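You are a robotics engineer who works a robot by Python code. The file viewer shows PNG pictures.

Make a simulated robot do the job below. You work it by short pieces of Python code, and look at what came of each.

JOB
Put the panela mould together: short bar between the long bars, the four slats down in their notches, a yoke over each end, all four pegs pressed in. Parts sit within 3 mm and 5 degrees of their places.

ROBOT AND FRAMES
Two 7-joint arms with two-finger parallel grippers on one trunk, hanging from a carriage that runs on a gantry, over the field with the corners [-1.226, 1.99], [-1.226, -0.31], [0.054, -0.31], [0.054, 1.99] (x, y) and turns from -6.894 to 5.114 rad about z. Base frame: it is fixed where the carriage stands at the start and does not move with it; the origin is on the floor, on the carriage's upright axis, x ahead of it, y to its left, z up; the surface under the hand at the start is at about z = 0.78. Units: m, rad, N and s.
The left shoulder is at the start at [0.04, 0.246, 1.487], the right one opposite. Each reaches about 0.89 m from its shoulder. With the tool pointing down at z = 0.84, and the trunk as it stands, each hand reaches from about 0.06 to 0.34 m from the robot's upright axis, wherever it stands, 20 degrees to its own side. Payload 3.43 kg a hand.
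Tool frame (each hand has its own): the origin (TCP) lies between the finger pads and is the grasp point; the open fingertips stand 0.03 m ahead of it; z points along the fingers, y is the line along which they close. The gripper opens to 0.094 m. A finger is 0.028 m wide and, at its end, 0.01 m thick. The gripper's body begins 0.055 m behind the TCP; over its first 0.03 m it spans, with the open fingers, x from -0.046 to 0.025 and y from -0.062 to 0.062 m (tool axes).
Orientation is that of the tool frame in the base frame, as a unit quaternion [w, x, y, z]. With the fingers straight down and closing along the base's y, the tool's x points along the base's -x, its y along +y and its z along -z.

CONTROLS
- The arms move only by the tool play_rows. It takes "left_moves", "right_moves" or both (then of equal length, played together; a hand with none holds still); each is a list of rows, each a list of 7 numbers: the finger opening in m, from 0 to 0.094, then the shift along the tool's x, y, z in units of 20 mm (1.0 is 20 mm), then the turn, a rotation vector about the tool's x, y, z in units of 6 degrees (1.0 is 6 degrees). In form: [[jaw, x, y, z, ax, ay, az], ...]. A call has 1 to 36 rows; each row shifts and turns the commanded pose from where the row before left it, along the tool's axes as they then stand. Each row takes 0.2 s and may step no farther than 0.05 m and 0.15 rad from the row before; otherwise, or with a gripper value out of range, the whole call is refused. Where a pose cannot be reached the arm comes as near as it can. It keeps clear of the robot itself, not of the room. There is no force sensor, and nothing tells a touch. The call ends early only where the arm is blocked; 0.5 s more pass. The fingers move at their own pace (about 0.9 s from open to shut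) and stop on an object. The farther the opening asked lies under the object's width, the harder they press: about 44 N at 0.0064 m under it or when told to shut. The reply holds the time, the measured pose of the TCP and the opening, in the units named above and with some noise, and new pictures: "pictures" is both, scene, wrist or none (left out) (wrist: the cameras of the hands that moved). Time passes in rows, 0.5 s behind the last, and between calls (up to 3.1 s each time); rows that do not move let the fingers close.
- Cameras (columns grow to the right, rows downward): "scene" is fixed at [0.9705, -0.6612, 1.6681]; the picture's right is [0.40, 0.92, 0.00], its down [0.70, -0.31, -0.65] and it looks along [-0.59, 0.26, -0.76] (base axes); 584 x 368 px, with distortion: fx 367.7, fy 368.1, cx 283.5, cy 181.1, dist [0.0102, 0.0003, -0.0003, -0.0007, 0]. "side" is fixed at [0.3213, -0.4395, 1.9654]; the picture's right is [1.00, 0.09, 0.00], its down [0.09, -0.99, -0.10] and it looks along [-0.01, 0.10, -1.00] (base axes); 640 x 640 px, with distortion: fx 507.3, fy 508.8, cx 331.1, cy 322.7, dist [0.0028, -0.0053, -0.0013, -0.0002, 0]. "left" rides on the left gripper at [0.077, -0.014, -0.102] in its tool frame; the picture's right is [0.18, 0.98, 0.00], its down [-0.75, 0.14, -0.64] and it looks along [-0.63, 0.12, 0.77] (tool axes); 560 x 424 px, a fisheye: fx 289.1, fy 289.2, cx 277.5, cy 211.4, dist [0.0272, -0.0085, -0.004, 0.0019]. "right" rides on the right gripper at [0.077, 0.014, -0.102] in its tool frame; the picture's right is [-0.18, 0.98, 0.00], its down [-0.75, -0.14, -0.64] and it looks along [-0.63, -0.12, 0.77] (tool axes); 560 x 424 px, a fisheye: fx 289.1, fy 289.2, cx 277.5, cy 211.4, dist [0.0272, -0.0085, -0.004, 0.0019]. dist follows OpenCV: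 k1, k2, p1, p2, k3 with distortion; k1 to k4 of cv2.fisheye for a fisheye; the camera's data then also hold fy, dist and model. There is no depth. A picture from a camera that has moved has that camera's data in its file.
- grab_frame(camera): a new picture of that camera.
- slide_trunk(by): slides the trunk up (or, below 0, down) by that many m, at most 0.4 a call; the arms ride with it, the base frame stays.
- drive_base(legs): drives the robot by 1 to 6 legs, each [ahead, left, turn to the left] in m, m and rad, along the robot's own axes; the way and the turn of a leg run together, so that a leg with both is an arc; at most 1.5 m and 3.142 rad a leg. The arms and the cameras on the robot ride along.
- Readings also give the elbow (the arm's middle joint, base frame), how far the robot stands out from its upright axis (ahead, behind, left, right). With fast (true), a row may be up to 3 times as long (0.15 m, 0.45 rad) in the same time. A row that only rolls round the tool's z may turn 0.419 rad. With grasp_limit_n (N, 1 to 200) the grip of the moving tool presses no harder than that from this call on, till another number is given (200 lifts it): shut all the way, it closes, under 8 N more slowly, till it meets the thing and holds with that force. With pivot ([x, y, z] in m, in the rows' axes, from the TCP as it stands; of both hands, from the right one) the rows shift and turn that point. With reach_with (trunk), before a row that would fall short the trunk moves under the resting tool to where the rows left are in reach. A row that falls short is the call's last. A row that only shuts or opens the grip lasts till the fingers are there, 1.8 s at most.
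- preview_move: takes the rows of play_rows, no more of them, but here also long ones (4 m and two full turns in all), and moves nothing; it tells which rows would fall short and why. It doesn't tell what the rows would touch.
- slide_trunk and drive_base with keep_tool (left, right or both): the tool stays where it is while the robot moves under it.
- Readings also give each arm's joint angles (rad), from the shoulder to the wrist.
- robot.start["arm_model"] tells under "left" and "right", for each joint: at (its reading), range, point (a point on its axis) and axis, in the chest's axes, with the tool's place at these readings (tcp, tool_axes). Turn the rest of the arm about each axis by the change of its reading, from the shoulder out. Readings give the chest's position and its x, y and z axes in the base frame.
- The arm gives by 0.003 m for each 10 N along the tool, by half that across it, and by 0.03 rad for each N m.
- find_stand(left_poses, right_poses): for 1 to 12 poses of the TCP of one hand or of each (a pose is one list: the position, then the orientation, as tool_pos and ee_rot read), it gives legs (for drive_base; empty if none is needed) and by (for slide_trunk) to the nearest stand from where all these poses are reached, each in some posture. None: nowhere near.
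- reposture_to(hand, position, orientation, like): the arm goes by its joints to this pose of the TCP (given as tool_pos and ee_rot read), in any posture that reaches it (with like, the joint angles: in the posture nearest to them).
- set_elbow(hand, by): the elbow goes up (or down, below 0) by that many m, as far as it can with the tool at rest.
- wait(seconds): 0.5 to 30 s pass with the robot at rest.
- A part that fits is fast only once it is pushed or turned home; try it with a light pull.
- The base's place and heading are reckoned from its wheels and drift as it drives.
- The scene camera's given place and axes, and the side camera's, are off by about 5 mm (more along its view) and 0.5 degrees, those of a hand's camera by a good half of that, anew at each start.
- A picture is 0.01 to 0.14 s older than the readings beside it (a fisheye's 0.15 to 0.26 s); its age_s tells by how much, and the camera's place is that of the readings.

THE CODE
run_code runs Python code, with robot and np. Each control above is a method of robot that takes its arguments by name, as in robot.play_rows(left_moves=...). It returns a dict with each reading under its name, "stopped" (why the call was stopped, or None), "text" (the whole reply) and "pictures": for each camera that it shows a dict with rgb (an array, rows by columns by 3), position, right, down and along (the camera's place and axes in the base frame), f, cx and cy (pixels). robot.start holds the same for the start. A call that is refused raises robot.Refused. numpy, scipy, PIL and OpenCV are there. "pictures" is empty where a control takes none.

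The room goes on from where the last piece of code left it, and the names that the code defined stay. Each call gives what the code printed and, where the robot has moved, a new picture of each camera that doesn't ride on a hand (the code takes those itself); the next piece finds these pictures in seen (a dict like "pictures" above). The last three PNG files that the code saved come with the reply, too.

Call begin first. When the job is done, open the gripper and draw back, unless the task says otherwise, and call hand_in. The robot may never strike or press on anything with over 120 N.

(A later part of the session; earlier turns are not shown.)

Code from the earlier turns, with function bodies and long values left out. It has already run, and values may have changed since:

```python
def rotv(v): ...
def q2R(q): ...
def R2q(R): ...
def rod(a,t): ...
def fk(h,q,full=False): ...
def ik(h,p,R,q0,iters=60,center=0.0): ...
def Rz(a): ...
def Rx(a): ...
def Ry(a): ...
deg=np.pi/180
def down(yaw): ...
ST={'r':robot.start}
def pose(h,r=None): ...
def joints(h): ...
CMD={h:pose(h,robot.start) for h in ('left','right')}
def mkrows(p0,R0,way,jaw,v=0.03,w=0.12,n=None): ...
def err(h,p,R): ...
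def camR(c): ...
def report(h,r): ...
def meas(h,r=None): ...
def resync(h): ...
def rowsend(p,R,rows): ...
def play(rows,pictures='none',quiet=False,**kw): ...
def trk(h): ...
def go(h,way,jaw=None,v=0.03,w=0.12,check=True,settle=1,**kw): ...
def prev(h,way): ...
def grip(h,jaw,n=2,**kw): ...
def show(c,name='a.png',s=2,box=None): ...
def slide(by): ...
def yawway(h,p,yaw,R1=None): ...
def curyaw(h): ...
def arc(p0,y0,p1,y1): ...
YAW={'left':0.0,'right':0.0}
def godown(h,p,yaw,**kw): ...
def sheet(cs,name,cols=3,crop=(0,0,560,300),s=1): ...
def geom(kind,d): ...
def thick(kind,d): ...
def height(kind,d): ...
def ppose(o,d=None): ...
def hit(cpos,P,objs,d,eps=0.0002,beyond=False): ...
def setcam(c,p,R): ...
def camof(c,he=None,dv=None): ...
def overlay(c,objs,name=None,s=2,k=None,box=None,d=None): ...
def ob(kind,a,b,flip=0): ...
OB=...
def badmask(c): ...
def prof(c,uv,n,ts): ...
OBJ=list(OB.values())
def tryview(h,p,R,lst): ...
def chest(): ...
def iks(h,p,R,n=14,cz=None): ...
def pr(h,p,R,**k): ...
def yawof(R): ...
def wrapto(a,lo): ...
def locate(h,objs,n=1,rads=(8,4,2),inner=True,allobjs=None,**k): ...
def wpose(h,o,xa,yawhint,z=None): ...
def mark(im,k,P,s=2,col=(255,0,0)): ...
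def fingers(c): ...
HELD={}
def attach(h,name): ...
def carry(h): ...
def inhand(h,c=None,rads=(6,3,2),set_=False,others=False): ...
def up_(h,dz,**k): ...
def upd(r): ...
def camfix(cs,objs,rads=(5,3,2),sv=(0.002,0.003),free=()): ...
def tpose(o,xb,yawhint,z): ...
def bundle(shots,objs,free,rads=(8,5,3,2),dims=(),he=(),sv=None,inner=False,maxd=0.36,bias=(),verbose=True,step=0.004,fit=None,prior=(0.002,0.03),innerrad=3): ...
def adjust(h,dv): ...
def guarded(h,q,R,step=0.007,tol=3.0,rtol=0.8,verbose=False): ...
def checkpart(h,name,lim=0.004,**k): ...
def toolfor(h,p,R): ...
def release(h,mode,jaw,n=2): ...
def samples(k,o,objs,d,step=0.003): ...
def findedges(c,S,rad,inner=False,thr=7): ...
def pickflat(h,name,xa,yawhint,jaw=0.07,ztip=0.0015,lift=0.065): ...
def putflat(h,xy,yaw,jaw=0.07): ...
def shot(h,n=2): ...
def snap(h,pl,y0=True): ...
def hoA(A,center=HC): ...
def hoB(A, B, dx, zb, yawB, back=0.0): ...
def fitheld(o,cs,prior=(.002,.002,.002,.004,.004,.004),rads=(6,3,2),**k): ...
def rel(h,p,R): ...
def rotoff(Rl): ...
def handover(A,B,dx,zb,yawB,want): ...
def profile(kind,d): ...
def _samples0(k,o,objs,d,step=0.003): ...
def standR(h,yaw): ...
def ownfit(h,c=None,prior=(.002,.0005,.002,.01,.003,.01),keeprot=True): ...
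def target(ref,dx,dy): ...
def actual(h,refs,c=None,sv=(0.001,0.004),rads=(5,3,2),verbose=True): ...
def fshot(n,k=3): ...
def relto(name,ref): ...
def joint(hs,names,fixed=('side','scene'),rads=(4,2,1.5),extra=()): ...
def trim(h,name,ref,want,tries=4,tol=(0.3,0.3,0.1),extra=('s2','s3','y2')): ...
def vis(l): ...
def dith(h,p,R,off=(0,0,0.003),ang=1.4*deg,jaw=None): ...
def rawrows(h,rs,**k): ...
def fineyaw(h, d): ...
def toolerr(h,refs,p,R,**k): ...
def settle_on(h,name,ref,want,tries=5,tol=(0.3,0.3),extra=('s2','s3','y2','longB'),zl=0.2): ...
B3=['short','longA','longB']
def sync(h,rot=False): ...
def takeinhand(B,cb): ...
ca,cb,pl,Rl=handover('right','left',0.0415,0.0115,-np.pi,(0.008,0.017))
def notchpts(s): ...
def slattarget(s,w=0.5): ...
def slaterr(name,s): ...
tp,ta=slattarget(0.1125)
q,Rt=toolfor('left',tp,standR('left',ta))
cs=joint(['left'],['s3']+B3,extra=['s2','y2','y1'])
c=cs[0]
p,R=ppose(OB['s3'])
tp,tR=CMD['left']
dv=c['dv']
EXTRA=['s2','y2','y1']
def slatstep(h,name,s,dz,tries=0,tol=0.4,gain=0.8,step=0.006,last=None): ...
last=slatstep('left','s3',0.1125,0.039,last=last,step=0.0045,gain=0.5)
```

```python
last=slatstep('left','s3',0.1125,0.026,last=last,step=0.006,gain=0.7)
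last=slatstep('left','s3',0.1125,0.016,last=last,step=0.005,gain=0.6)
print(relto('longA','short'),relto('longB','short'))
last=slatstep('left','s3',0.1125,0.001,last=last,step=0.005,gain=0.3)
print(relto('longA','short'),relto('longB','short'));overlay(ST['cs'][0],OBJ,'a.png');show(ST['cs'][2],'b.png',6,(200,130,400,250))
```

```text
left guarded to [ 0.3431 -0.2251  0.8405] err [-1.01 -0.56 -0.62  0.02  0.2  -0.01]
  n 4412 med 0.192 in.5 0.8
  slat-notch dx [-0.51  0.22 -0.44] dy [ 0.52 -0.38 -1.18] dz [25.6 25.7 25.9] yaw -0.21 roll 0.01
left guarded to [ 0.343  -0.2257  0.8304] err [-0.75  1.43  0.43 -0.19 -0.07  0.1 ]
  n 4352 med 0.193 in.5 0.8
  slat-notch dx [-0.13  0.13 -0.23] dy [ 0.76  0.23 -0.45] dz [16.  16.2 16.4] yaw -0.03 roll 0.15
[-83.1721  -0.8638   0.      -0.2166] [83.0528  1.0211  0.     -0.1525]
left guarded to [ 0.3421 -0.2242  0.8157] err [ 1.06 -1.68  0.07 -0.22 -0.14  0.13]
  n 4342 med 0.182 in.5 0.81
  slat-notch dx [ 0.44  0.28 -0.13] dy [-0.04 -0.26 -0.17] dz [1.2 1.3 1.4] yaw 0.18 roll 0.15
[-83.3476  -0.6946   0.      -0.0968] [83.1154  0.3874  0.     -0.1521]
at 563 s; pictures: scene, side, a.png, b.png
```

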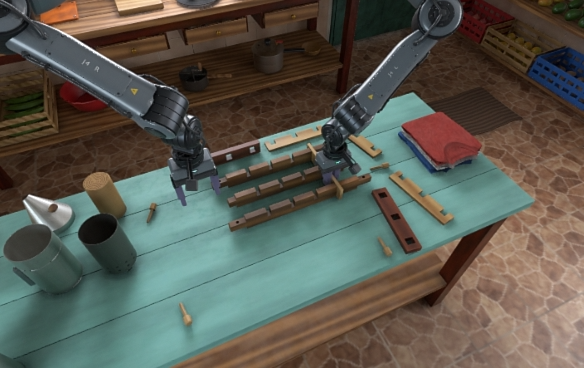

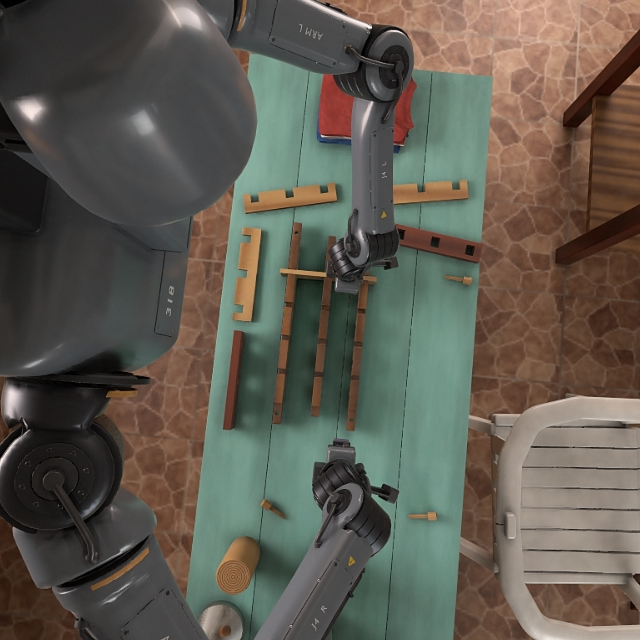

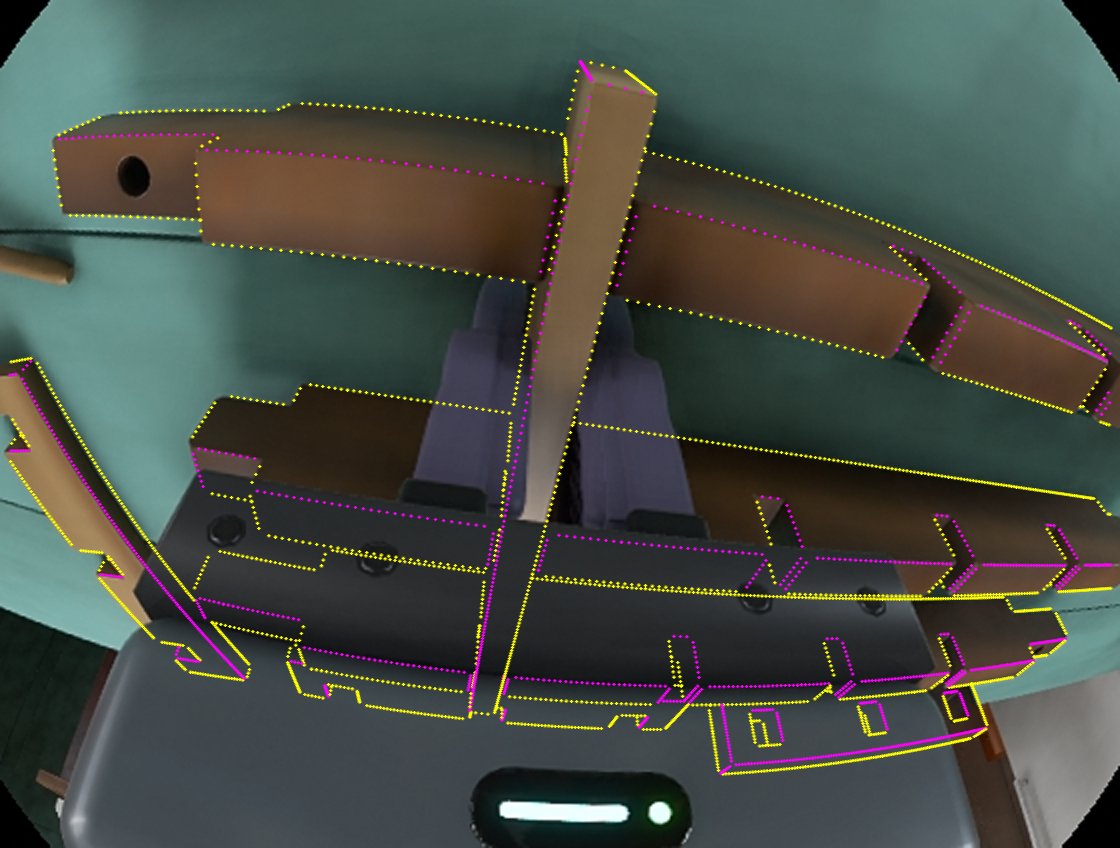

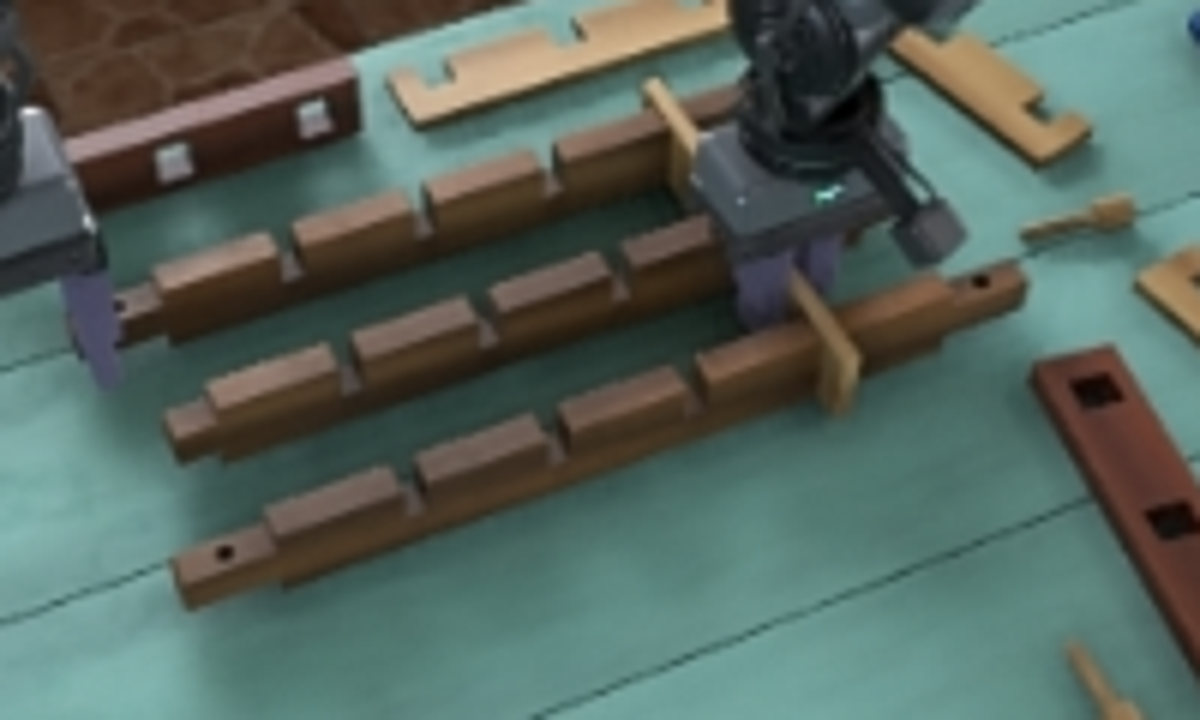

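```python
def finishslat(h,name,s,last):
    up_(h,-last[0][2]-0.0008,v=0.004);cs=joint([h],[name]+B3,extra=[k for k in EXTRA if k!=name],rads=(3,2,1.5));last=slaterr(name,s)
    p,R=ppose(OB[name]);release(h,'stand',0.028);OB[name]['v']=np.array([p[0],p[1],np.arctan2(R[1,0],R[0,0])])
    sync(h);guarded(h,CMD[h][0]+[0,0,0.012],CMD[h][1],step=0.012);up_(h,0.055,v=0.015,quiet=True);sync(h)
    cs=joint([h],[name]+B3,extra=[k for k in EXTRA if k!=name],rads=(3,2,1.5));slaterr(name,s);print(relto('longA','short'),relto('longB','short'));return cs
cs=finishslat('left','s3',0.1125,last);EXTRA.append('s3')
godown('left',(0.44,-0.05,0.91),-170*deg,jaw=0.07,quiet=True);sync('left')
c,pl,Rl=pickflat('left','s4',0.0415,-170*deg,ztip=0.0018);print(joints('left'));snap('left',[pl[0],0,(pl[2]+0.0268)/2])
q,tR,yw=hoA('left');print(q,yw/deg)
godown('left',(0.36,-0.12,0.94),yw,v=0.025,w=0.13,quiet=True);go('left',(q,tR),w=0.1,v=0.025);print(joints('left'));sync('left')
qb,Rb=hoB('left','right',0.0415,0.0115,np.pi,back=0.08);go('right',(qb,Rb),jaw=0.04);print(joints('right'));sync('right')
cl=shot('right');overlay(cl,OBJ,'a.png')
```

```text
left at [ 0.3421 -0.2242  0.8136] err mm [ 1.2 -1.9 -0.2] deg [-0.16  0.09  0.1 ] gap 0.0138
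  n 4323 med 0.18 in.5 0.81
  slat-notch dx [ 0.33  0.2  -0.16] dy [ 0.07 -0.25 -0.18] dz [-0.9 -0.9 -0.8] yaw 0.14 roll 0.19
left at [ 0.3421 -0.2242  0.8136] err mm [ 1.2 -1.9 -0.2] deg [-0.16  0.09  0.1 ] gap 0.0286
left guarded to [ 0.3433 -0.2261  0.8254] err [-0.13  1.6  -0.69 -0.09  0.08  0.08]
  n 4628 med 0.183 in.5 0.83
  slat-notch dx [-0.16 -0.26 -0.25] dy [-0.33 -0.1  -0.09] dz [0. 0. 0.] yaw 0.28 roll 0.0
[-83.3988  -0.3403   0.      -0.1516] [82.8553  0.5682  0.     -0.0676]
  n 202 med 0.492 in.5 0.54
   slat [0.5    0.0001] 189.88 moved [-0.7 -0.2] -0.14 sd [0.12 0.12 2.08]
  n 183 med 0.697 in.5 0.41
   slat [ 0.5006 -0.0008] 189.87 moved [ 0.6 -0.9] -0.01 sd [0.11 0.1  1.78]
left guarded to [ 0.4597 -0.0079  0.8119] err [ 0.24 -0.23 -1.95 -0.33 -0.09  0.29]
  n 169 med 0.492 in.5 0.51
   slat [0.4999 0.0005] 189.88 moved [-0.7  1.2] 0.01 sd [0.1  0.09 1.91]
left at [ 0.4597 -0.0079  0.8119] err mm [ 0.1 -0.5 -1.9] deg [-0.32 -0.1   0.26] gap 0.0439
left at [ 0.4597 -0.0079  0.8769] err mm [ 0.9  0.1 -0.2] deg [-0.26 -0.1   0.27] gap 0.0439
  n 126 med 0.126 in.5 0.88
  in hand [41.57 -0.15 25.74] d [ 0.56  1.17 -1.06] drot [-0.04 -0.44 -0.18] sd [0.19 0.1  0.41] [1.08 0.22 0.1 ]
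[ 1.141  0.731 -2.028  1.438 -0.787 -0.22  -0.698]
[ 0.3184 -0.2864  0.9586] -180.0
left at [ 0.3184 -0.2864  0.9586] err mm [1.3 0.9 0.8] deg [-0.19 -0.1   0.03] gap 0.0439
[ 0.915  0.74  -1.944  1.918 -0.227 -0.18  -0.857]
right at [ 0.4028 -0.3688  1.0055] err mm [-2.5 -0.4 -0.4] deg [-0.4  -0.1   0.21] gap 0.0399
[ 1.038  0.829 -1.812  1.881 -0.435 -0.002 -0.794]
at 587 s; pictures: scene, side, a.png
```

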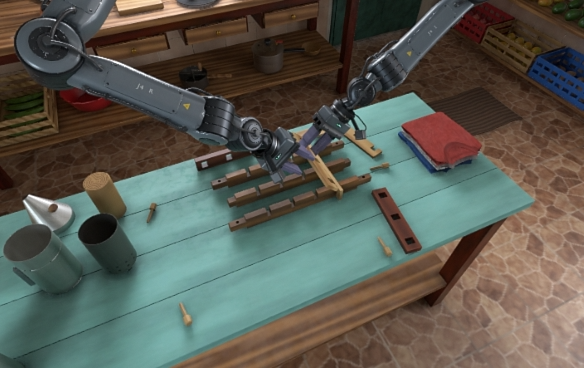

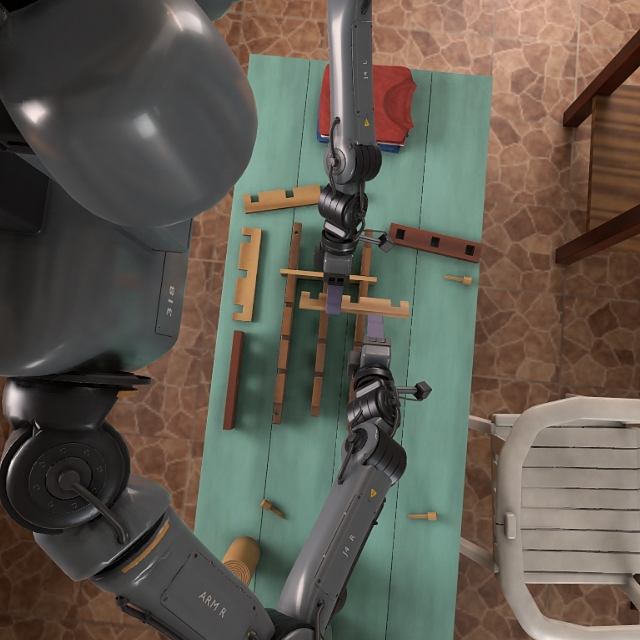

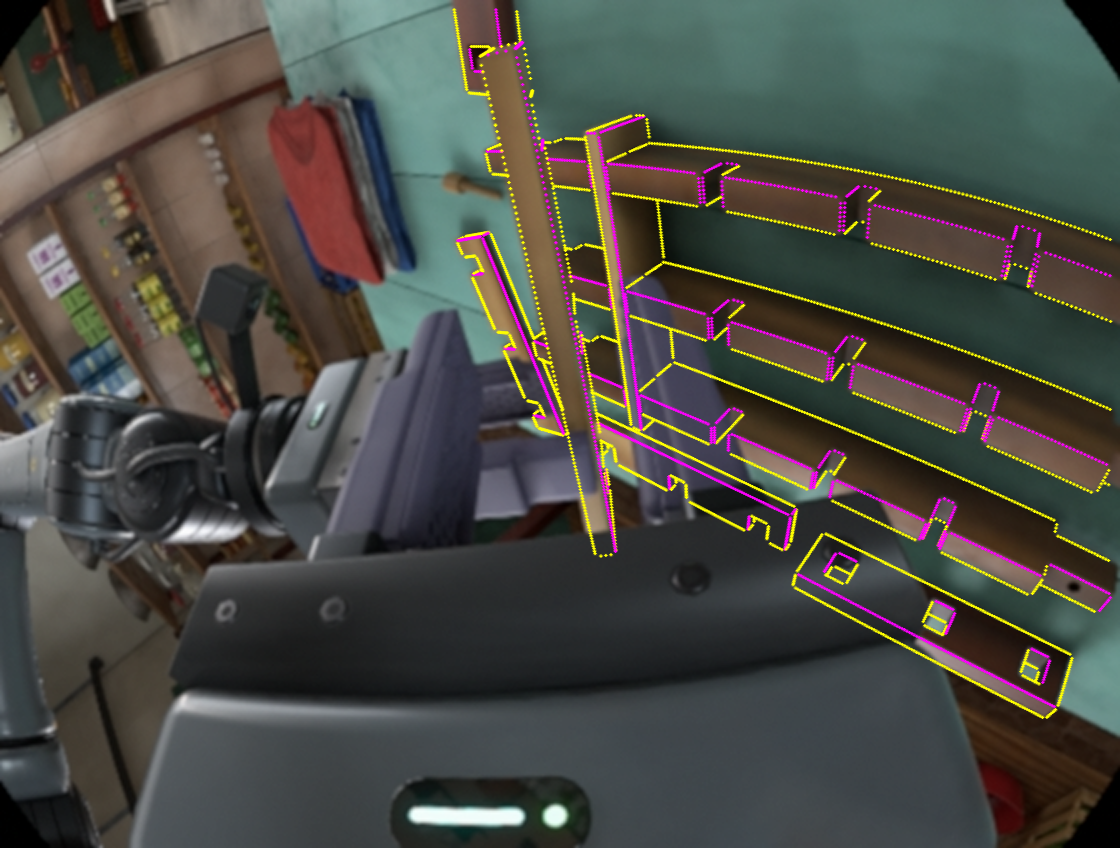

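```python
def slat_after_handover(B,A,name,s,Apark):
    sg=1 if A=='right' else -1
    go(A,(np.array([0.34,-0.305-sg*0.22,0.97]),down(np.pi)),quiet=True);YAW[A]=sg*np.pi;godown(A,Apark,sg*np.pi,quiet=True)
    tp,ta=slattarget(s)
    go(B,(np.array([0.345,tp[1],0.93]),down(np.pi)),w=0.08,quiet=True);YAW[B]=-sg*np.pi;sync(B);print(joints(B))
    c=ownfit(B,prior=(.0015,.0005,.0004,.01,.003,.01))
    q,Rt=toolfor(B,tp,standR(B,ta));print(tp,ta/deg,q)
    go(B,(q+[0,0,0.075],Rt),v=0.015,quiet=True);sync(B);go(B,(q+[0,0,0.052],Rt),v=0.01)
    cs=joint([B],[name]+B3,extra=[k for k in EXTRA if k!=name]);last=slaterr(name,s)
    overlay(cs[0],OBJ,'a.png');overlay(cs[0],OBJ,'b.png',8,box=(205,15,335,115));return last
ca,cb,pl,Rl=handover('left','right',0.0415,0.0115,np.pi,(0.008,0.017));takeinhand('right',cb)
last=slat_after_handover('right','left','s4',-0.1125,(0.30,-0.03,0.97))
```

```text
n 149 med 0.268 in.5 0.81
standoff [-41.49  -0.78  58.82] [ 0.18 -0.11  0.18]
right guarded to [ 0.4028 -0.3117  0.9494] err [ 0.66  0.71  0.43 -0.33 -0.11  0.2 ]
  n 132 med 0.248 in.5 0.68
in place [-42.7    0.32  13.32] [0.15 0.02 0.14]
right at [ 0.4028 -0.3117  0.9494] err mm [0.7 0.3 0.3] deg [-0.34 -0.11  0.18] gap 0.0135
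A err [ 0.21  0.14  0.32 -0.07 -0.14  0.1 ]
  n 269 med 0.15 in.5 0.93
held by right [-42.65  -0.98  12.56] [ 0.27 -0.08  0.23] sd [0.5  0.39 0.55] [0.26 0.17 0.18] [-0.0001 -0.0004 -0.0005  0.0002 -0.0006 -0.0006] [ 0.0001  0.0001  0.0004 -0.0001  0.0013  0.0003]
  in hand [-42.72  -0.64  12.82] [ 0.28 -0.02  0.19]
[ 1.115  0.564 -1.967  1.876 -1.051 -0.557 -0.33 ]
  n 77 med 0.208 in.5 0.88
  own [-42.76  -0.25  12.81] [-0.06  0.08 -0.01] [0.13 0.21 0.38] [0.18 0.15 0.14]
[ 0.2989 -0.4499  0.8026] 0.028547493789158707 [ 0.3417 -0.4502  0.8154]
right at [ 0.3417 -0.4502  0.8674] err mm [ 1.7 -0.1  1.2] deg [-0.19 -0.34 -0.04] gap 0.0134
  n 4775 med 0.185 in.5 0.85
  slat-notch dx [ 0.33 -0.45 -0.01] dy [ 1.27  0.47 -0.21] dz [52.3 52.5 52.7] yaw -0.26 roll 0.05
at 605 s; pictures: scene, side, a.png, b.png
```

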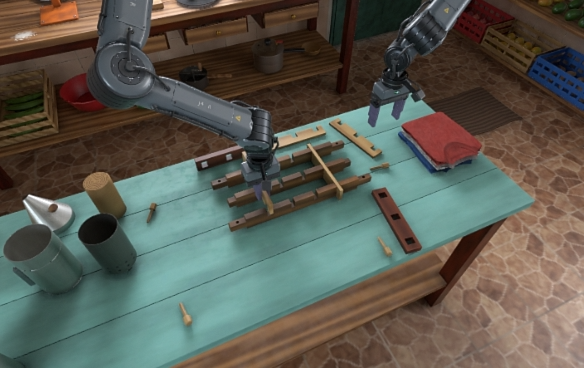

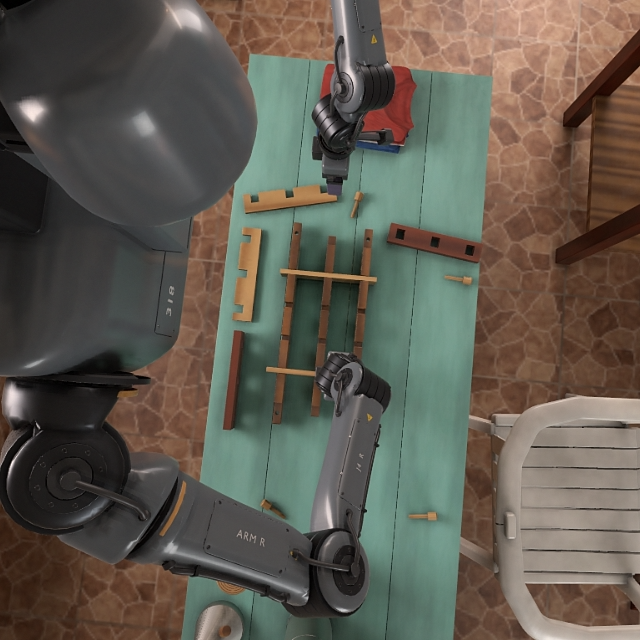

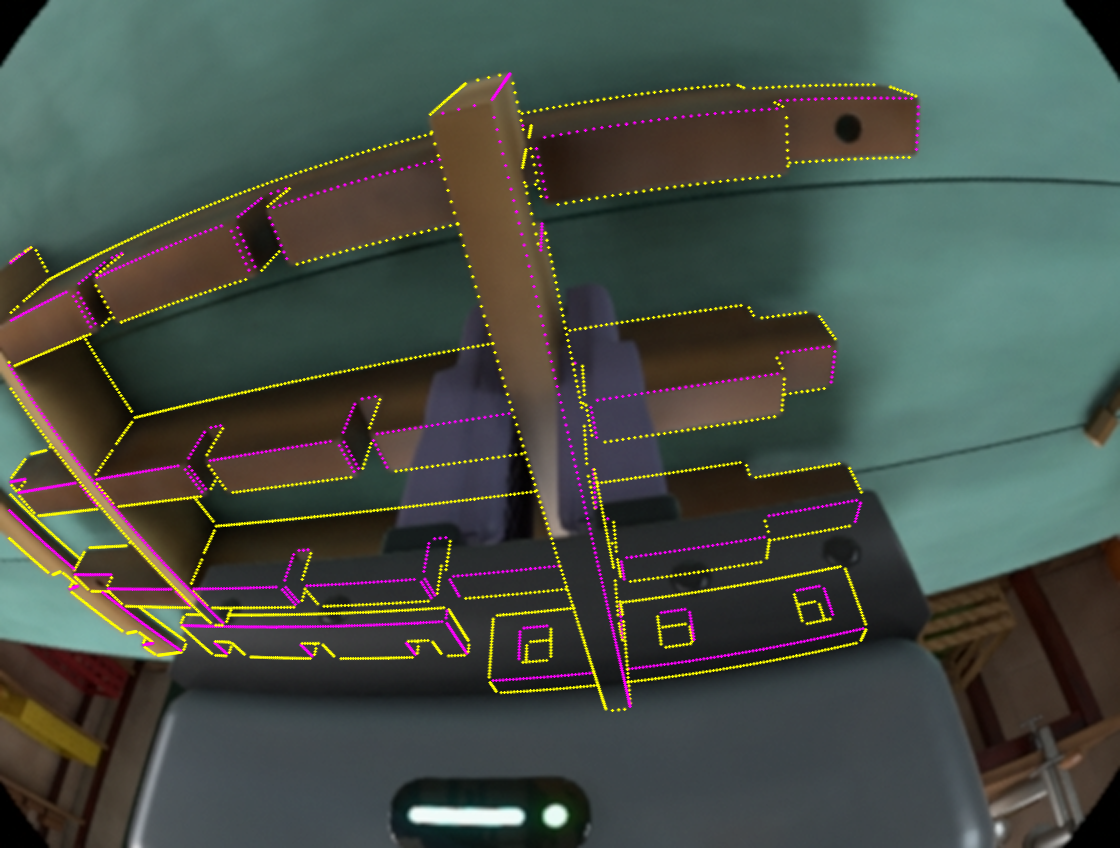

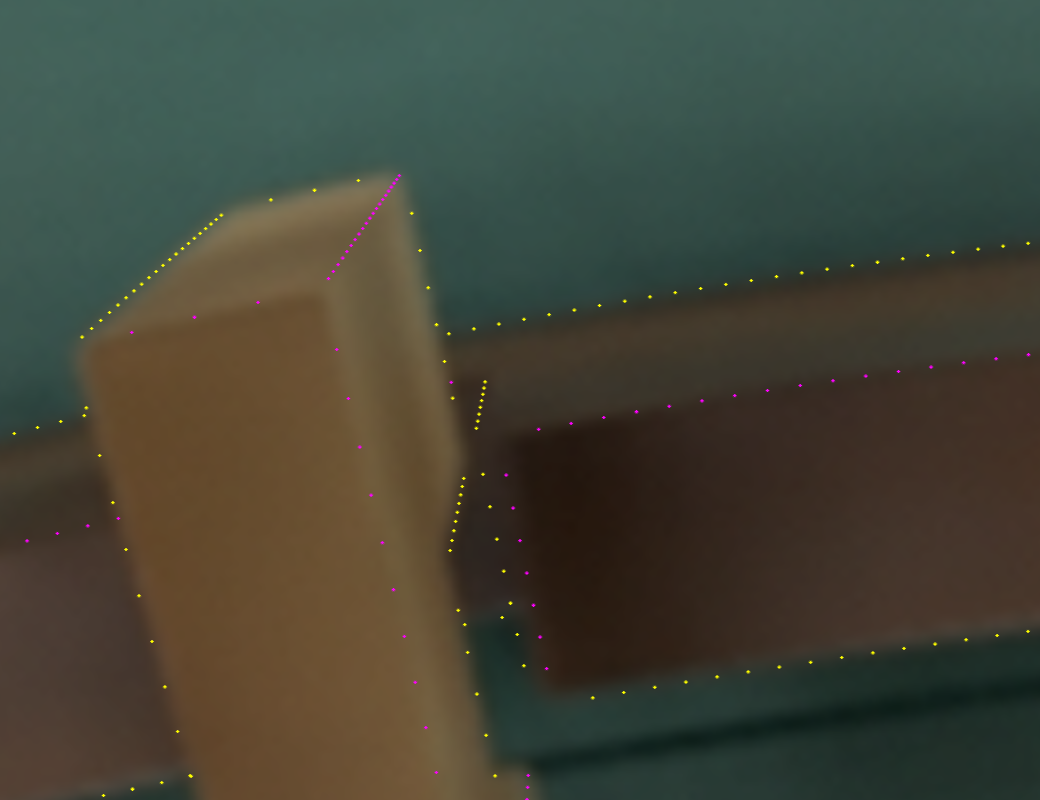

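```python
def insertslat(h,name,s,last):
    last=slatstep(h,name,s,0.0475,tries=2,last=last,tol=0.5,gain=0.6)
    last=slatstep(h,name,s,0.039,last=last,step=0.0045,gain=0.5)
    last=slatstep(h,name,s,0.026,last=last,step=0.0065,gain=0.6)
    last=slatstep(h,name,s,0.016,last=last,step=0.005,gain=0.6)
    last=slatstep(h,name,s,0.0015,last=last,step=0.005,gain=0.3)
    overlay(ST['cs'][0],OBJ,'a.png')
    if abs(last[0][2])>0.003:raise RuntimeError('not down')
    cs=finishslat(h,name,s,last);overlay(cs[0],OBJ,'b.png')
insertslat('right','s4',-0.1125,last);EXTRA.append('s4')
```

```text
right guarded to [ 0.3426 -0.4502  0.8632] err [ 0.01  0.14 -0.14 -0.17 -0.27 -0.11]
  n 4757 med 0.183 in.5 0.84
  slat-notch dx [0.93 0.11 0.46] dy [ 1.17  0.37 -0.39] dz [47.8 47.9 48.1] yaw -0.27 roll -0.01
  n 4729 med 0.185 in.5 0.86
  slat-notch dx [ 0.64 -0.04  0.33] dy [ 1.39  0.68 -0.28] dz [47.2 47.2 47.2] yaw -0.29 roll -0.1
  n 4770 med 0.187 in.5 0.85
  slat-notch dx [ 0.23 -0.4   0.01] dy [ 0.46 -0.28 -1.13] dz [47.6 47.6 47.5] yaw -0.27 roll -0.07
right guarded to [ 0.3433 -0.4514  0.8537] err [-0.09 -0.64 -0.49  0.    0.21 -0.05]
  n 4690 med 0.186 in.5 0.84
  slat-notch dx [ 0.26 -0.4  -0.03] dy [ 0.43 -0.27 -1.07] dz [38.6 38.6 38.5] yaw -0.23 roll -0.05
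right guarded to [ 0.3432 -0.452   0.8406] err [-0.37  0.51  0.21 -0.05  0.14 -0.01]
  n 4552 med 0.19 in.5 0.83
  slat-notch dx [ 0.08 -0.73 -0.29] dy [ 0.68  0.14 -0.66] dz [25.4 25.4 25.4] yaw -0.19 roll 0.01
right guarded to [ 0.3429 -0.451   0.8316] err [ 0.25 -0.08  0.03 -0.04  0.2   0.08]
  n 4532 med 0.185 in.5 0.84
  slat-notch dx [ 0.29 -0.28 -0.17] dy [ 0.08 -0.33 -0.84] dz [16.2 16.2 16.2] yaw -0.04 roll -0.05
right guarded to [ 0.3431 -0.4511  0.8169] err [ 0.05 -0.23  0.56  0.02  0.05  0.06]
  n 4400 med 0.194 in.5 0.83
  slat-notch dx [ 0.17 -0.25 -0.17] dy [-0.03 -0.37 -0.46] dz [1.8 1.8 1.7] yaw 0.01 roll -0.02
right at [ 0.3431 -0.4511  0.8144] err mm [-0.6 -0.2  1.2] deg [0.12 0.08 0.05] gap 0.0134
  n 4351 med 0.191 in.5 0.83
  slat-notch dx [ 0.17 -0.24 -0.17] dy [ 0.14 -0.21 -0.19] dz [-0.7 -0.8 -0.8] yaw 0.04 roll 0.02
right at [ 0.3431 -0.4511  0.8144] err mm [-0.8 -0.4  1.2] deg [0.08 0.11 0.07] gap 0.0287
right guarded to [ 0.3424 -0.4515  0.8275] err [0.43 0.57 0.23 0.1  0.06 0.09]
  n 4911 med 0.19 in.5 0.84
  slat-notch dx [-0.1  -0.37 -0.18] dy [ 0.14 -0.46 -0.55] dz [0. 0. 0.] yaw -0.09 roll 0.0
[-83.1972  -0.6559   0.      -0.0362] [82.9056  0.1333  0.     -0.0508]
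at 624 s; pictures: scene, side, a.png, b.png
```

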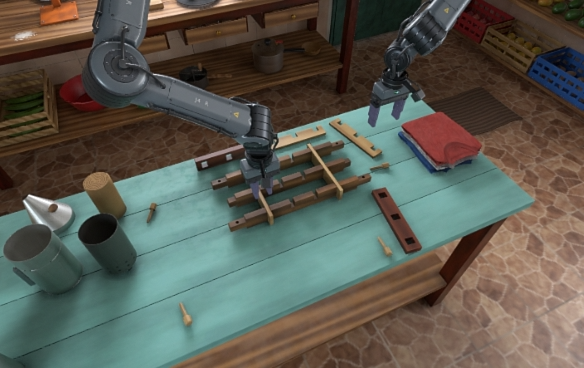

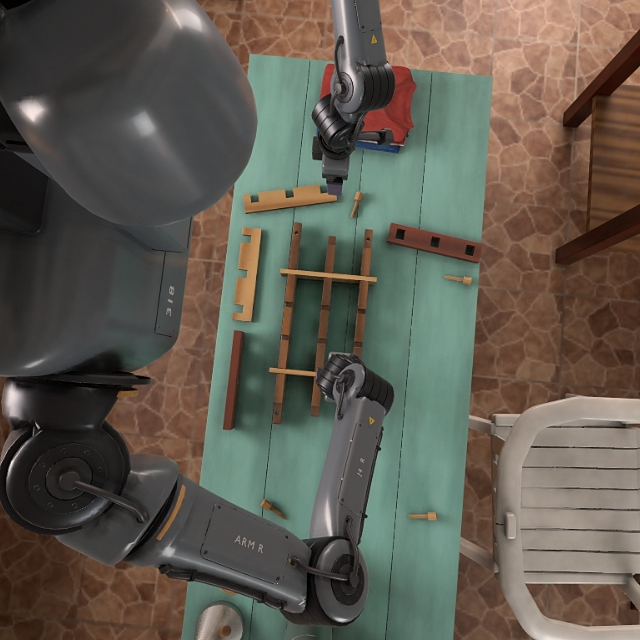

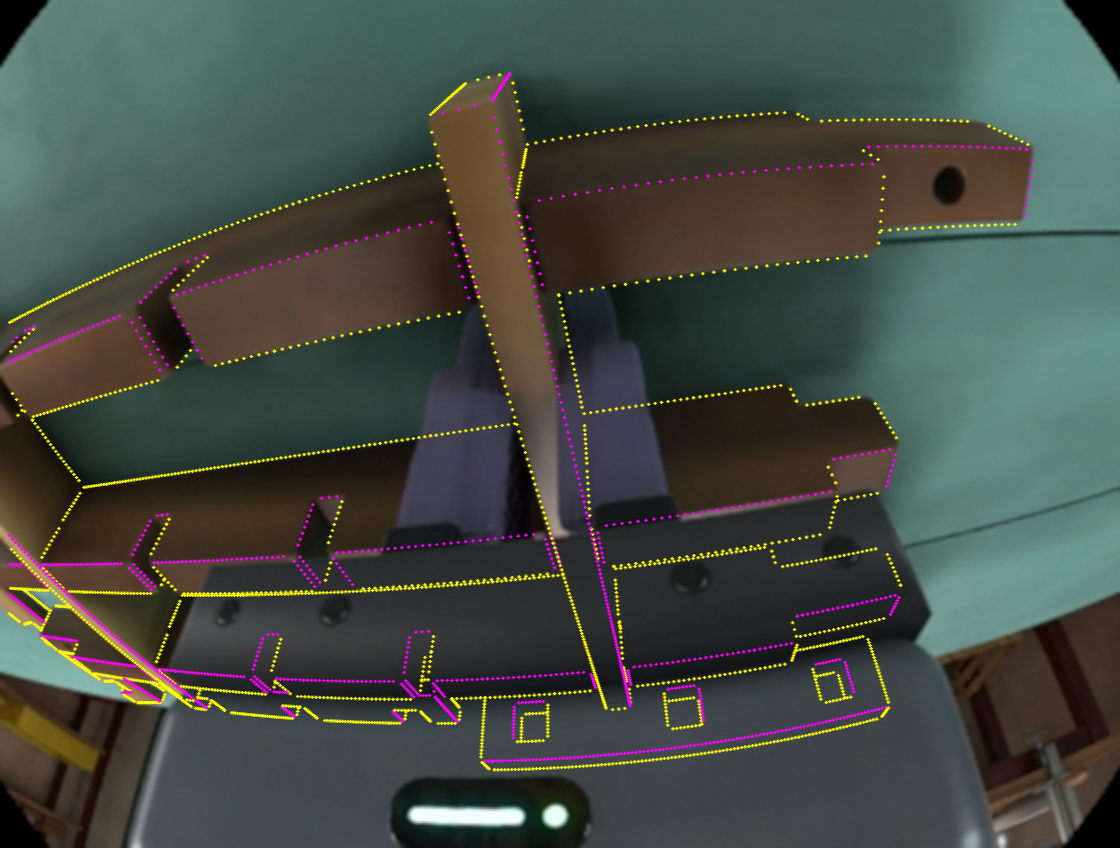

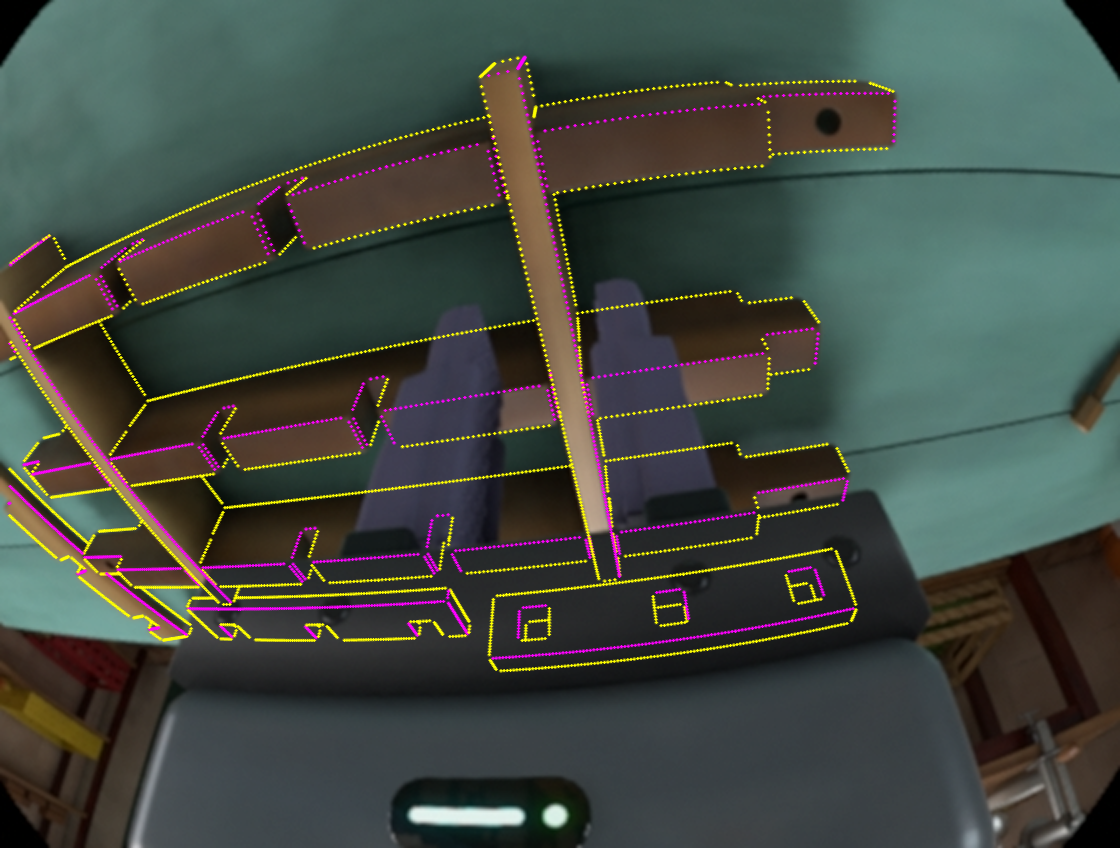

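```python
def fetch_slat_left(name,yawh,s):
    up_('right',0.04,quiet=True);godown('right',(0.38,-0.52,0.98),np.pi,jaw=0.04,quiet=True)
    q,a=wpose('left',OB[name],0.0415,yawh);godown('left',(q[0],q[1],0.92),a,jaw=0.07,quiet=True);sync('left')
    c,pl,Rl=pickflat('left',name,0.0415,yawh,ztip=0.002);print(joints('left'));snap('left',[pl[0],0,(pl[2]+0.0268)/2])
    q,tR,yw=hoA('left');print(q,yw/deg)
    up_('left',0.03,quiet=True);godown('left',(0.28,-0.16,0.94),yw,v=0.025,w=0.13,quiet=True);go('left',(q,tR),w=0.1,v=0.025);print(joints('left'));sync('left')
    qb,Rb=hoB('left','right',0.0415,0.0115,np.pi,back=0.08);go('right',(qb,Rb),jaw=0.04);print(joints('right'));sync('right')
    ca,cb,pl,Rl=handover('left','right',0.0415,0.0115,np.pi,(0.008,0.017));takeinhand('right',cb)
    return slat_after_handover('right','left',name,s,(0.30,-0.03,0.97))
last=fetch_slat_left('s1',-166*deg,0.0375)
```

```text
left at [ 0.1502 -0.0522  0.92  ] err mm [-1.5 -4.1 -0.9] deg [0.04 0.05 0.24] gap 0.0699
  n 202 med 0.154 in.5 1.0
   slat [ 0.1904 -0.0446] 193.07 moved [-0.2 -2. ] -0.31 sd [0.09 0.11 1.88]
  n 191 med 0.18 in.5 0.92
   slat [ 0.1899 -0.0451] 193.35 moved [-0.6 -0.4] 0.28 sd [0.08 0.09 1.56]
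left guarded to [ 0.1495 -0.0546  0.8121] err [ 0.27  2.02 -0.53 -0.08  0.05  0.3 ]
  n 168 med 0.24 in.5 0.86
   slat [ 0.1905 -0.0449] 193.16 moved [0.6 0.2] -0.18 sd [0.08 0.08 1.7 ]
left at [ 0.1495 -0.0546  0.8121] err mm [-0.3  2.4 -0.6] deg [-0.02 -0.03  0.25] gap 0.0442
left at [ 0.1495 -0.0546  0.8771] err mm [ 0.5  1.3 -0.3] deg [-0.05  0.07  0.24] gap 0.0442
  n 127 med 0.128 in.5 0.87
  in hand [42.26  0.08 26.82] d [ 0.1   0.09 -0.18] drot [-0.06 -0.15  0.01] sd [0.17 0.1  0.42] [1.07 0.23 0.1 ]
[ 0.728  0.991 -2.149  2.073 -0.36  -0.902 -0.733]
[ 0.3177 -0.286   0.959 ] -180.0
left at [ 0.28 -0.16  0.94] err mm [0.4 3.8 0.4] deg [-0.03  0.08  0.16] gap 0.0442
left at [ 0.3177 -0.286   0.959 ] err mm [1.4 3.7 1.1] deg [-0.23 -0.27  0.33] gap 0.0442
[ 0.782  0.777 -1.772  1.918 -0.319 -0.194 -0.927]
right at [ 0.4029 -0.366   1.0058] err mm [-2.7  1.2 -1.5] deg [-0.12  0.03  0.41] gap 0.0406
[ 1.026  0.819 -1.801  1.869 -0.436  0.003 -0.798]
  n 149 med 0.364 in.5 0.71
standoff [-41.4    0.67  58.51] [-0.11 -0.04 -0.25]
right guarded to [ 0.4029 -0.3099  0.9488] err [ 0.31 -1.24  1.73 -0.17  0.05  0.37]
  n 134 med 0.347 in.5 0.65
in place [-41.39  -0.32  12.66] [-0.16  0.01 -0.1 ]
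right at [ 0.4029 -0.3099  0.9488] err mm [-0.3 -0.7  2.1] deg [-0.13  0.04  0.46] gap 0.0135
A err [-0.41  0.18 -0.33 -0.14 -0.15  0.31]
  n 255 med 0.169 in.5 0.92
held by right [-40.97  -0.45  12.29] [-0.09  0.14  0.12] sd [0.51 0.39 0.56] [0.25 0.17 0.18] [-0.0005  0.     -0.0004  0.0005  0.0004 -0.0004] [ 0.0005 -0.0001  0.0003  0.0001  0.0007 -0.0001]
  in hand [-41.45  -0.32  12.6 ] [-0.1   0.16  0.09]
[ 1.061  0.136 -1.885  1.599 -1.197 -0.513 -0.131]
  n 67 med 0.219 in.5 0.87
  own [-41.53   0.01  12.6 ] [-0.3   0.24 -0.09] [0.12 0.21 0.37] [0.18 0.14 0.14]
[ 0.2994 -0.3002  0.8026] 0.015296324042981594 [ 0.341  -0.3003  0.815 ]
right at [ 0.341  -0.3003  0.867 ] err mm [-1.1 -0.5 -0.1] deg [-0.31 -0.02  0.21] gap 0.0134
  n 5042 med 0.18 in.5 0.84
  slat-notch dx [-0.7  -0.85 -0.93] dy [ 0.18 -0.26 -0.06] dz [52.7 52.7 52.7] yaw 0.08 roll 0.08
at 664 s; pictures: scene, side, a.png, b.png
```

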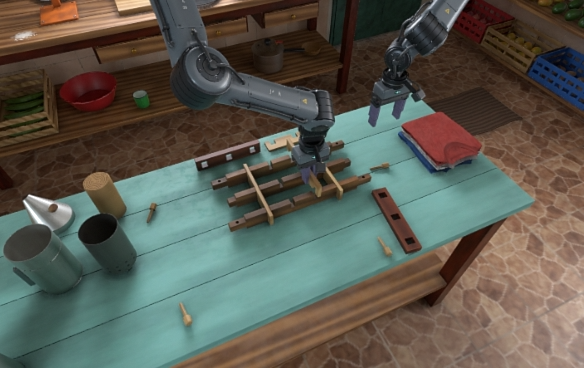

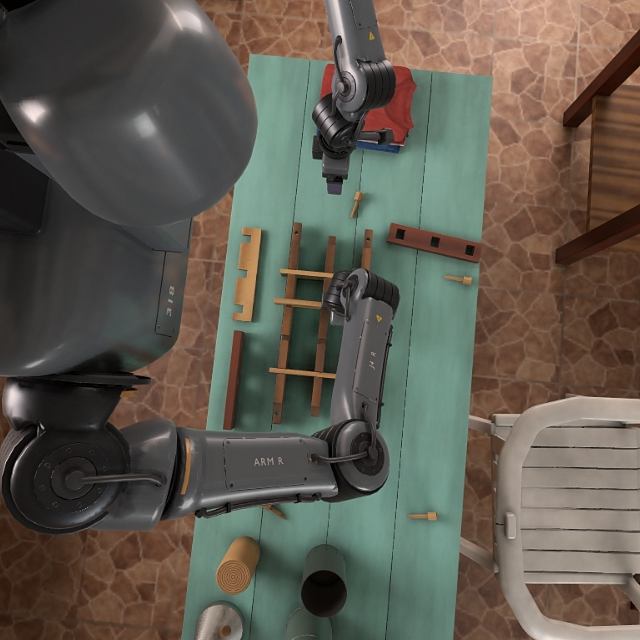

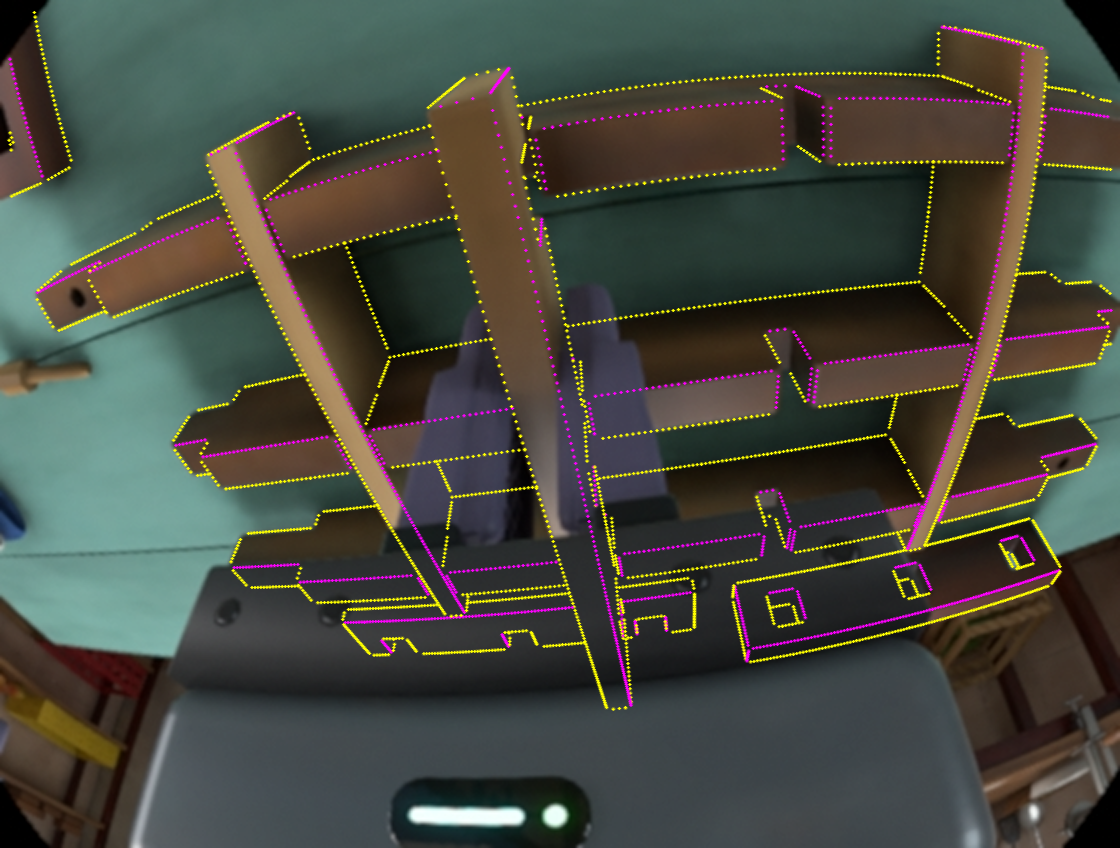

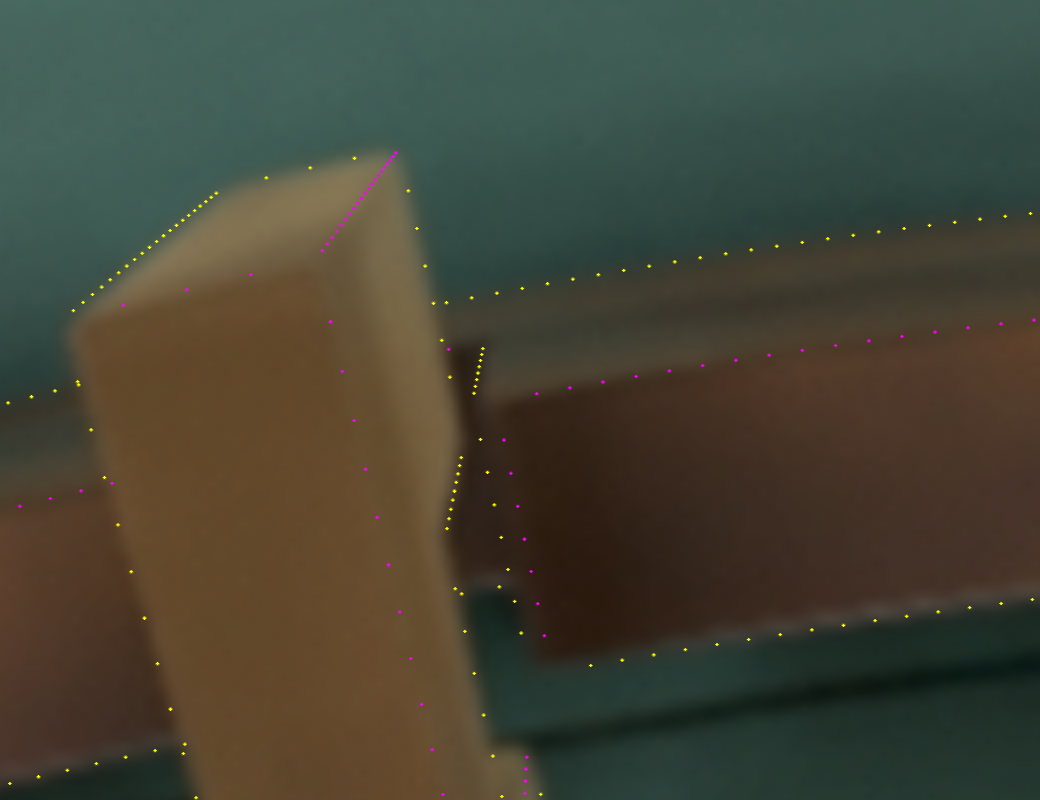

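```python
insertslat('right','s1',0.0375,last);EXTRA.append('s1');EXTRA.remove('s2')
last=fetch_slat_left('s2',-90*deg,-0.0375)
```

```text
right guarded to [ 0.3398 -0.3007  0.8618] err [ 0.25  0.67  0.68 -0.31 -0.01  0.22]
  n 5013 med 0.178 in.5 0.84
  slat-notch dx [-0.81 -0.94 -1.01] dy [ 0.28 -0.16 -0.1 ] dz [47.2 47.3 47.4] yaw 0.04 roll 0.06
  n 5006 med 0.18 in.5 0.84
  slat-notch dx [-0.45 -0.56 -0.62] dy [0.65 0.22 0.27] dz [47.6 47.6 47.6] yaw 0.03 roll 0.07
  n 4985 med 0.178 in.5 0.84
  slat-notch dx [-0.82 -0.96 -1.02] dy [ 0.2  -0.23 -0.13] dz [47.3 47.3 47.3] yaw 0.05 roll 0.04
right guarded to [ 0.3414 -0.2998  0.853 ] err [ 0.15 -0.19  0.43 -0.31  0.02  0.21]
  n 5002 med 0.183 in.5 0.84
  slat-notch dx [0.5  0.36 0.36] dy [0.81 0.4  0.63] dz [38.6 38.7 38.8] yaw 0.1 roll 0.11
right guarded to [ 0.3406 -0.3007  0.8411] err [ 1.02 -0.2   0.91 -0.31 -0.09  0.2 ]
  n 4877 med 0.184 in.5 0.82
  slat-notch dx [-0.09 -0.28 -0.28] dy [-0.23 -0.58 -0.27] dz [26.2 26.2 26.3] yaw 0.12 roll 0.07
right guarded to [ 0.3418 -0.3011  0.8315] err [-0.76  1.15 -0.85 -0.25  0.    0.17]
  n 4749 med 0.179 in.5 0.83
  slat-notch dx [0.26 0.11 0.04] dy [-0.31 -0.61 -0.71] dz [16.2 16.2 16.3] yaw 0.04 roll -0.03
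right guarded to [ 0.3408 -0.3004  0.8157] err [ 0.42 -0.69  0.26 -0.3  -0.02  0.17]
  n 4662 med 0.181 in.5 0.82
  slat-notch dx [-0.23 -0.43 -0.47] dy [-0.45 -0.49 -0.22] dz [1.  0.9 0.9] yaw 0.15 roll 0.04
right at [ 0.3408 -0.3004  0.8139] err mm [ 0.4 -1.3  0.7] deg [-0.36  0.06  0.21] gap 0.0134
  n 4640 med 0.181 in.5 0.81
  slat-notch dx [-0.25 -0.41 -0.48] dy [-0.28 -0.42  0.35] dz [-0.8 -1.  -1.1] yaw 0.25 roll 0.08
right at [ 0.3408 -0.3004  0.8139] err mm [-0.5 -2.  -0.4] deg [-0.35  0.08  0.21] gap 0.0283
right guarded to [ 0.3403 -0.3024  0.8255] err [ 1.33  0.68  0.64 -0.28 -0.01  0.18]
  n 5153 med 0.178 in.5 0.83
  slat-notch dx [-0.02 -0.16 -0.11] dy [-0.55 -0.35 -0.11] dz [0. 0. 0.] yaw 0.17 roll -0.0
[-83.1585  -0.0197   0.      -0.0239] [82.9136 -0.0153  0.     -0.0568]
  n 202 med 0.363 in.5 0.69
   slat [ 0.1102 -0.2352] -90.19 moved [ 1.3 -1. ] -0.19 sd [0.12 0.11 1.97]
  n 193 med 0.196 in.5 0.9
   slat [ 0.1098 -0.2353] -90.41 moved [-0.4 -0.1] -0.22 sd [0.09 0.08 1.59]
left guarded to [ 0.1095 -0.2768  0.8121] err [ 1.25 -0.14 -0.81 -0.07 -0.16  0.1 ]
  n 164 med 0.368 in.5 0.68
   slat [ 0.1095 -0.2352] -90.18 moved [-0.3  0.1] 0.23 sd [0.08 0.09 1.78]
left at [ 0.1095 -0.2768  0.8121] err mm [ 1.5  0.9 -1. ] deg [ 0.01 -0.15  0.09] gap 0.0441
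left at [ 0.1095 -0.2768  0.8771] err mm [ 1.  -0.9  0. ] deg [-0.04 -0.1   0.1 ] gap 0.0441
  n 127 med 0.152 in.5 0.9
  in hand [41.57 -0.03 27.13] d [-0.03  0.28  0.13] drot [-0.09 -0.42  0.11] sd [0.1  0.19 0.46] [0.28 1.08 0.15]
[ 0.675  0.147 -2.086  1.808 -1.154 -1.011  1.681]
[ 0.3184 -0.2859  0.9591] -180.0
left at [ 0.3184 -0.2859  0.9591] err mm [ 0.6 -0.  -1.4] deg [-0.19 -0.04 -0.06] gap 0.0441
[ 1.044  0.689 -2.124  1.918 -0.112 -0.168 -0.785]
right at [ 0.4021 -0.3697  1.0033] err mm [-0.1  0.2 -1.8] deg [-0.12 -0.06 -0.04] gap 0.0402
[ 0.995  0.829 -1.766  1.864 -0.452  0.    -0.815]
  n 136 med 0.3 in.5 0.76
standoff [-41.85   0.3   59.  ] [ 0.07 -0.03  0.03]
right guarded to [ 0.4021 -0.3133  0.9465] err [ 0.11 -1.04  1.83 -0.12 -0.07 -0.07]
  n 128 med 0.24 in.5 0.8
in place [-42.27   0.04  14.02] [-0.04 -0.08  0.09]
right at [ 0.4021 -0.3133  0.9465] err mm [ 1.  -0.8  2.5] deg [-0.21 -0.12  0.21] gap 0.0134
A err [-0.59 -0.14 -0.24 -0.17  0.03  0.09]
  n 283 med 0.149 in.5 0.95
held by right [-40.87  -0.51  13.79] [-0.14 -0.18  0.07] sd [0.51 0.39 0.56] [0.28 0.18 0.19] [ 0.0002 -0.0003 -0.0003  0.0002  0.0004  0.0001] [-0.0003 -0.0001  0.0002 -0.0001 -0.0003 -0.0001]
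  in hand [-40.55  -0.39  13.99] [-0.14 -0.2   0.08]
right at [ 0.345  -0.3754  0.93  ] err mm [1.6 0.5 3.2] deg [-0.1  -0.22  0.05] gap 0.0134
[ 1.077  0.354 -1.906  1.765 -1.148 -0.553 -0.204]
  n 71 med 0.201 in.5 0.82
  own [-42.66  -0.23  13.9 ] [-0.17 -0.06 -0.  ] [0.16 0.22 0.38] [0.18 0.15 0.14]
[ 0.2989 -0.3754  0.8026] -0.10791968552358808 [ 0.3416 -0.3757  0.8166]
right at [ 0.3416 -0.3757  0.8686] err mm [0.  0.8 0.5] deg [-0.17 -0.15  0.09] gap 0.0134
  n 5190 med 0.173 in.5 0.86
  slat-notch dx [-0.75 -0.99 -0.93] dy [1.38 1.   0.8 ] dz [52.3 52.7 53. ] yaw -0.13 roll -0.07
at 728 s; pictures: scene, side, a.png, b.png
```

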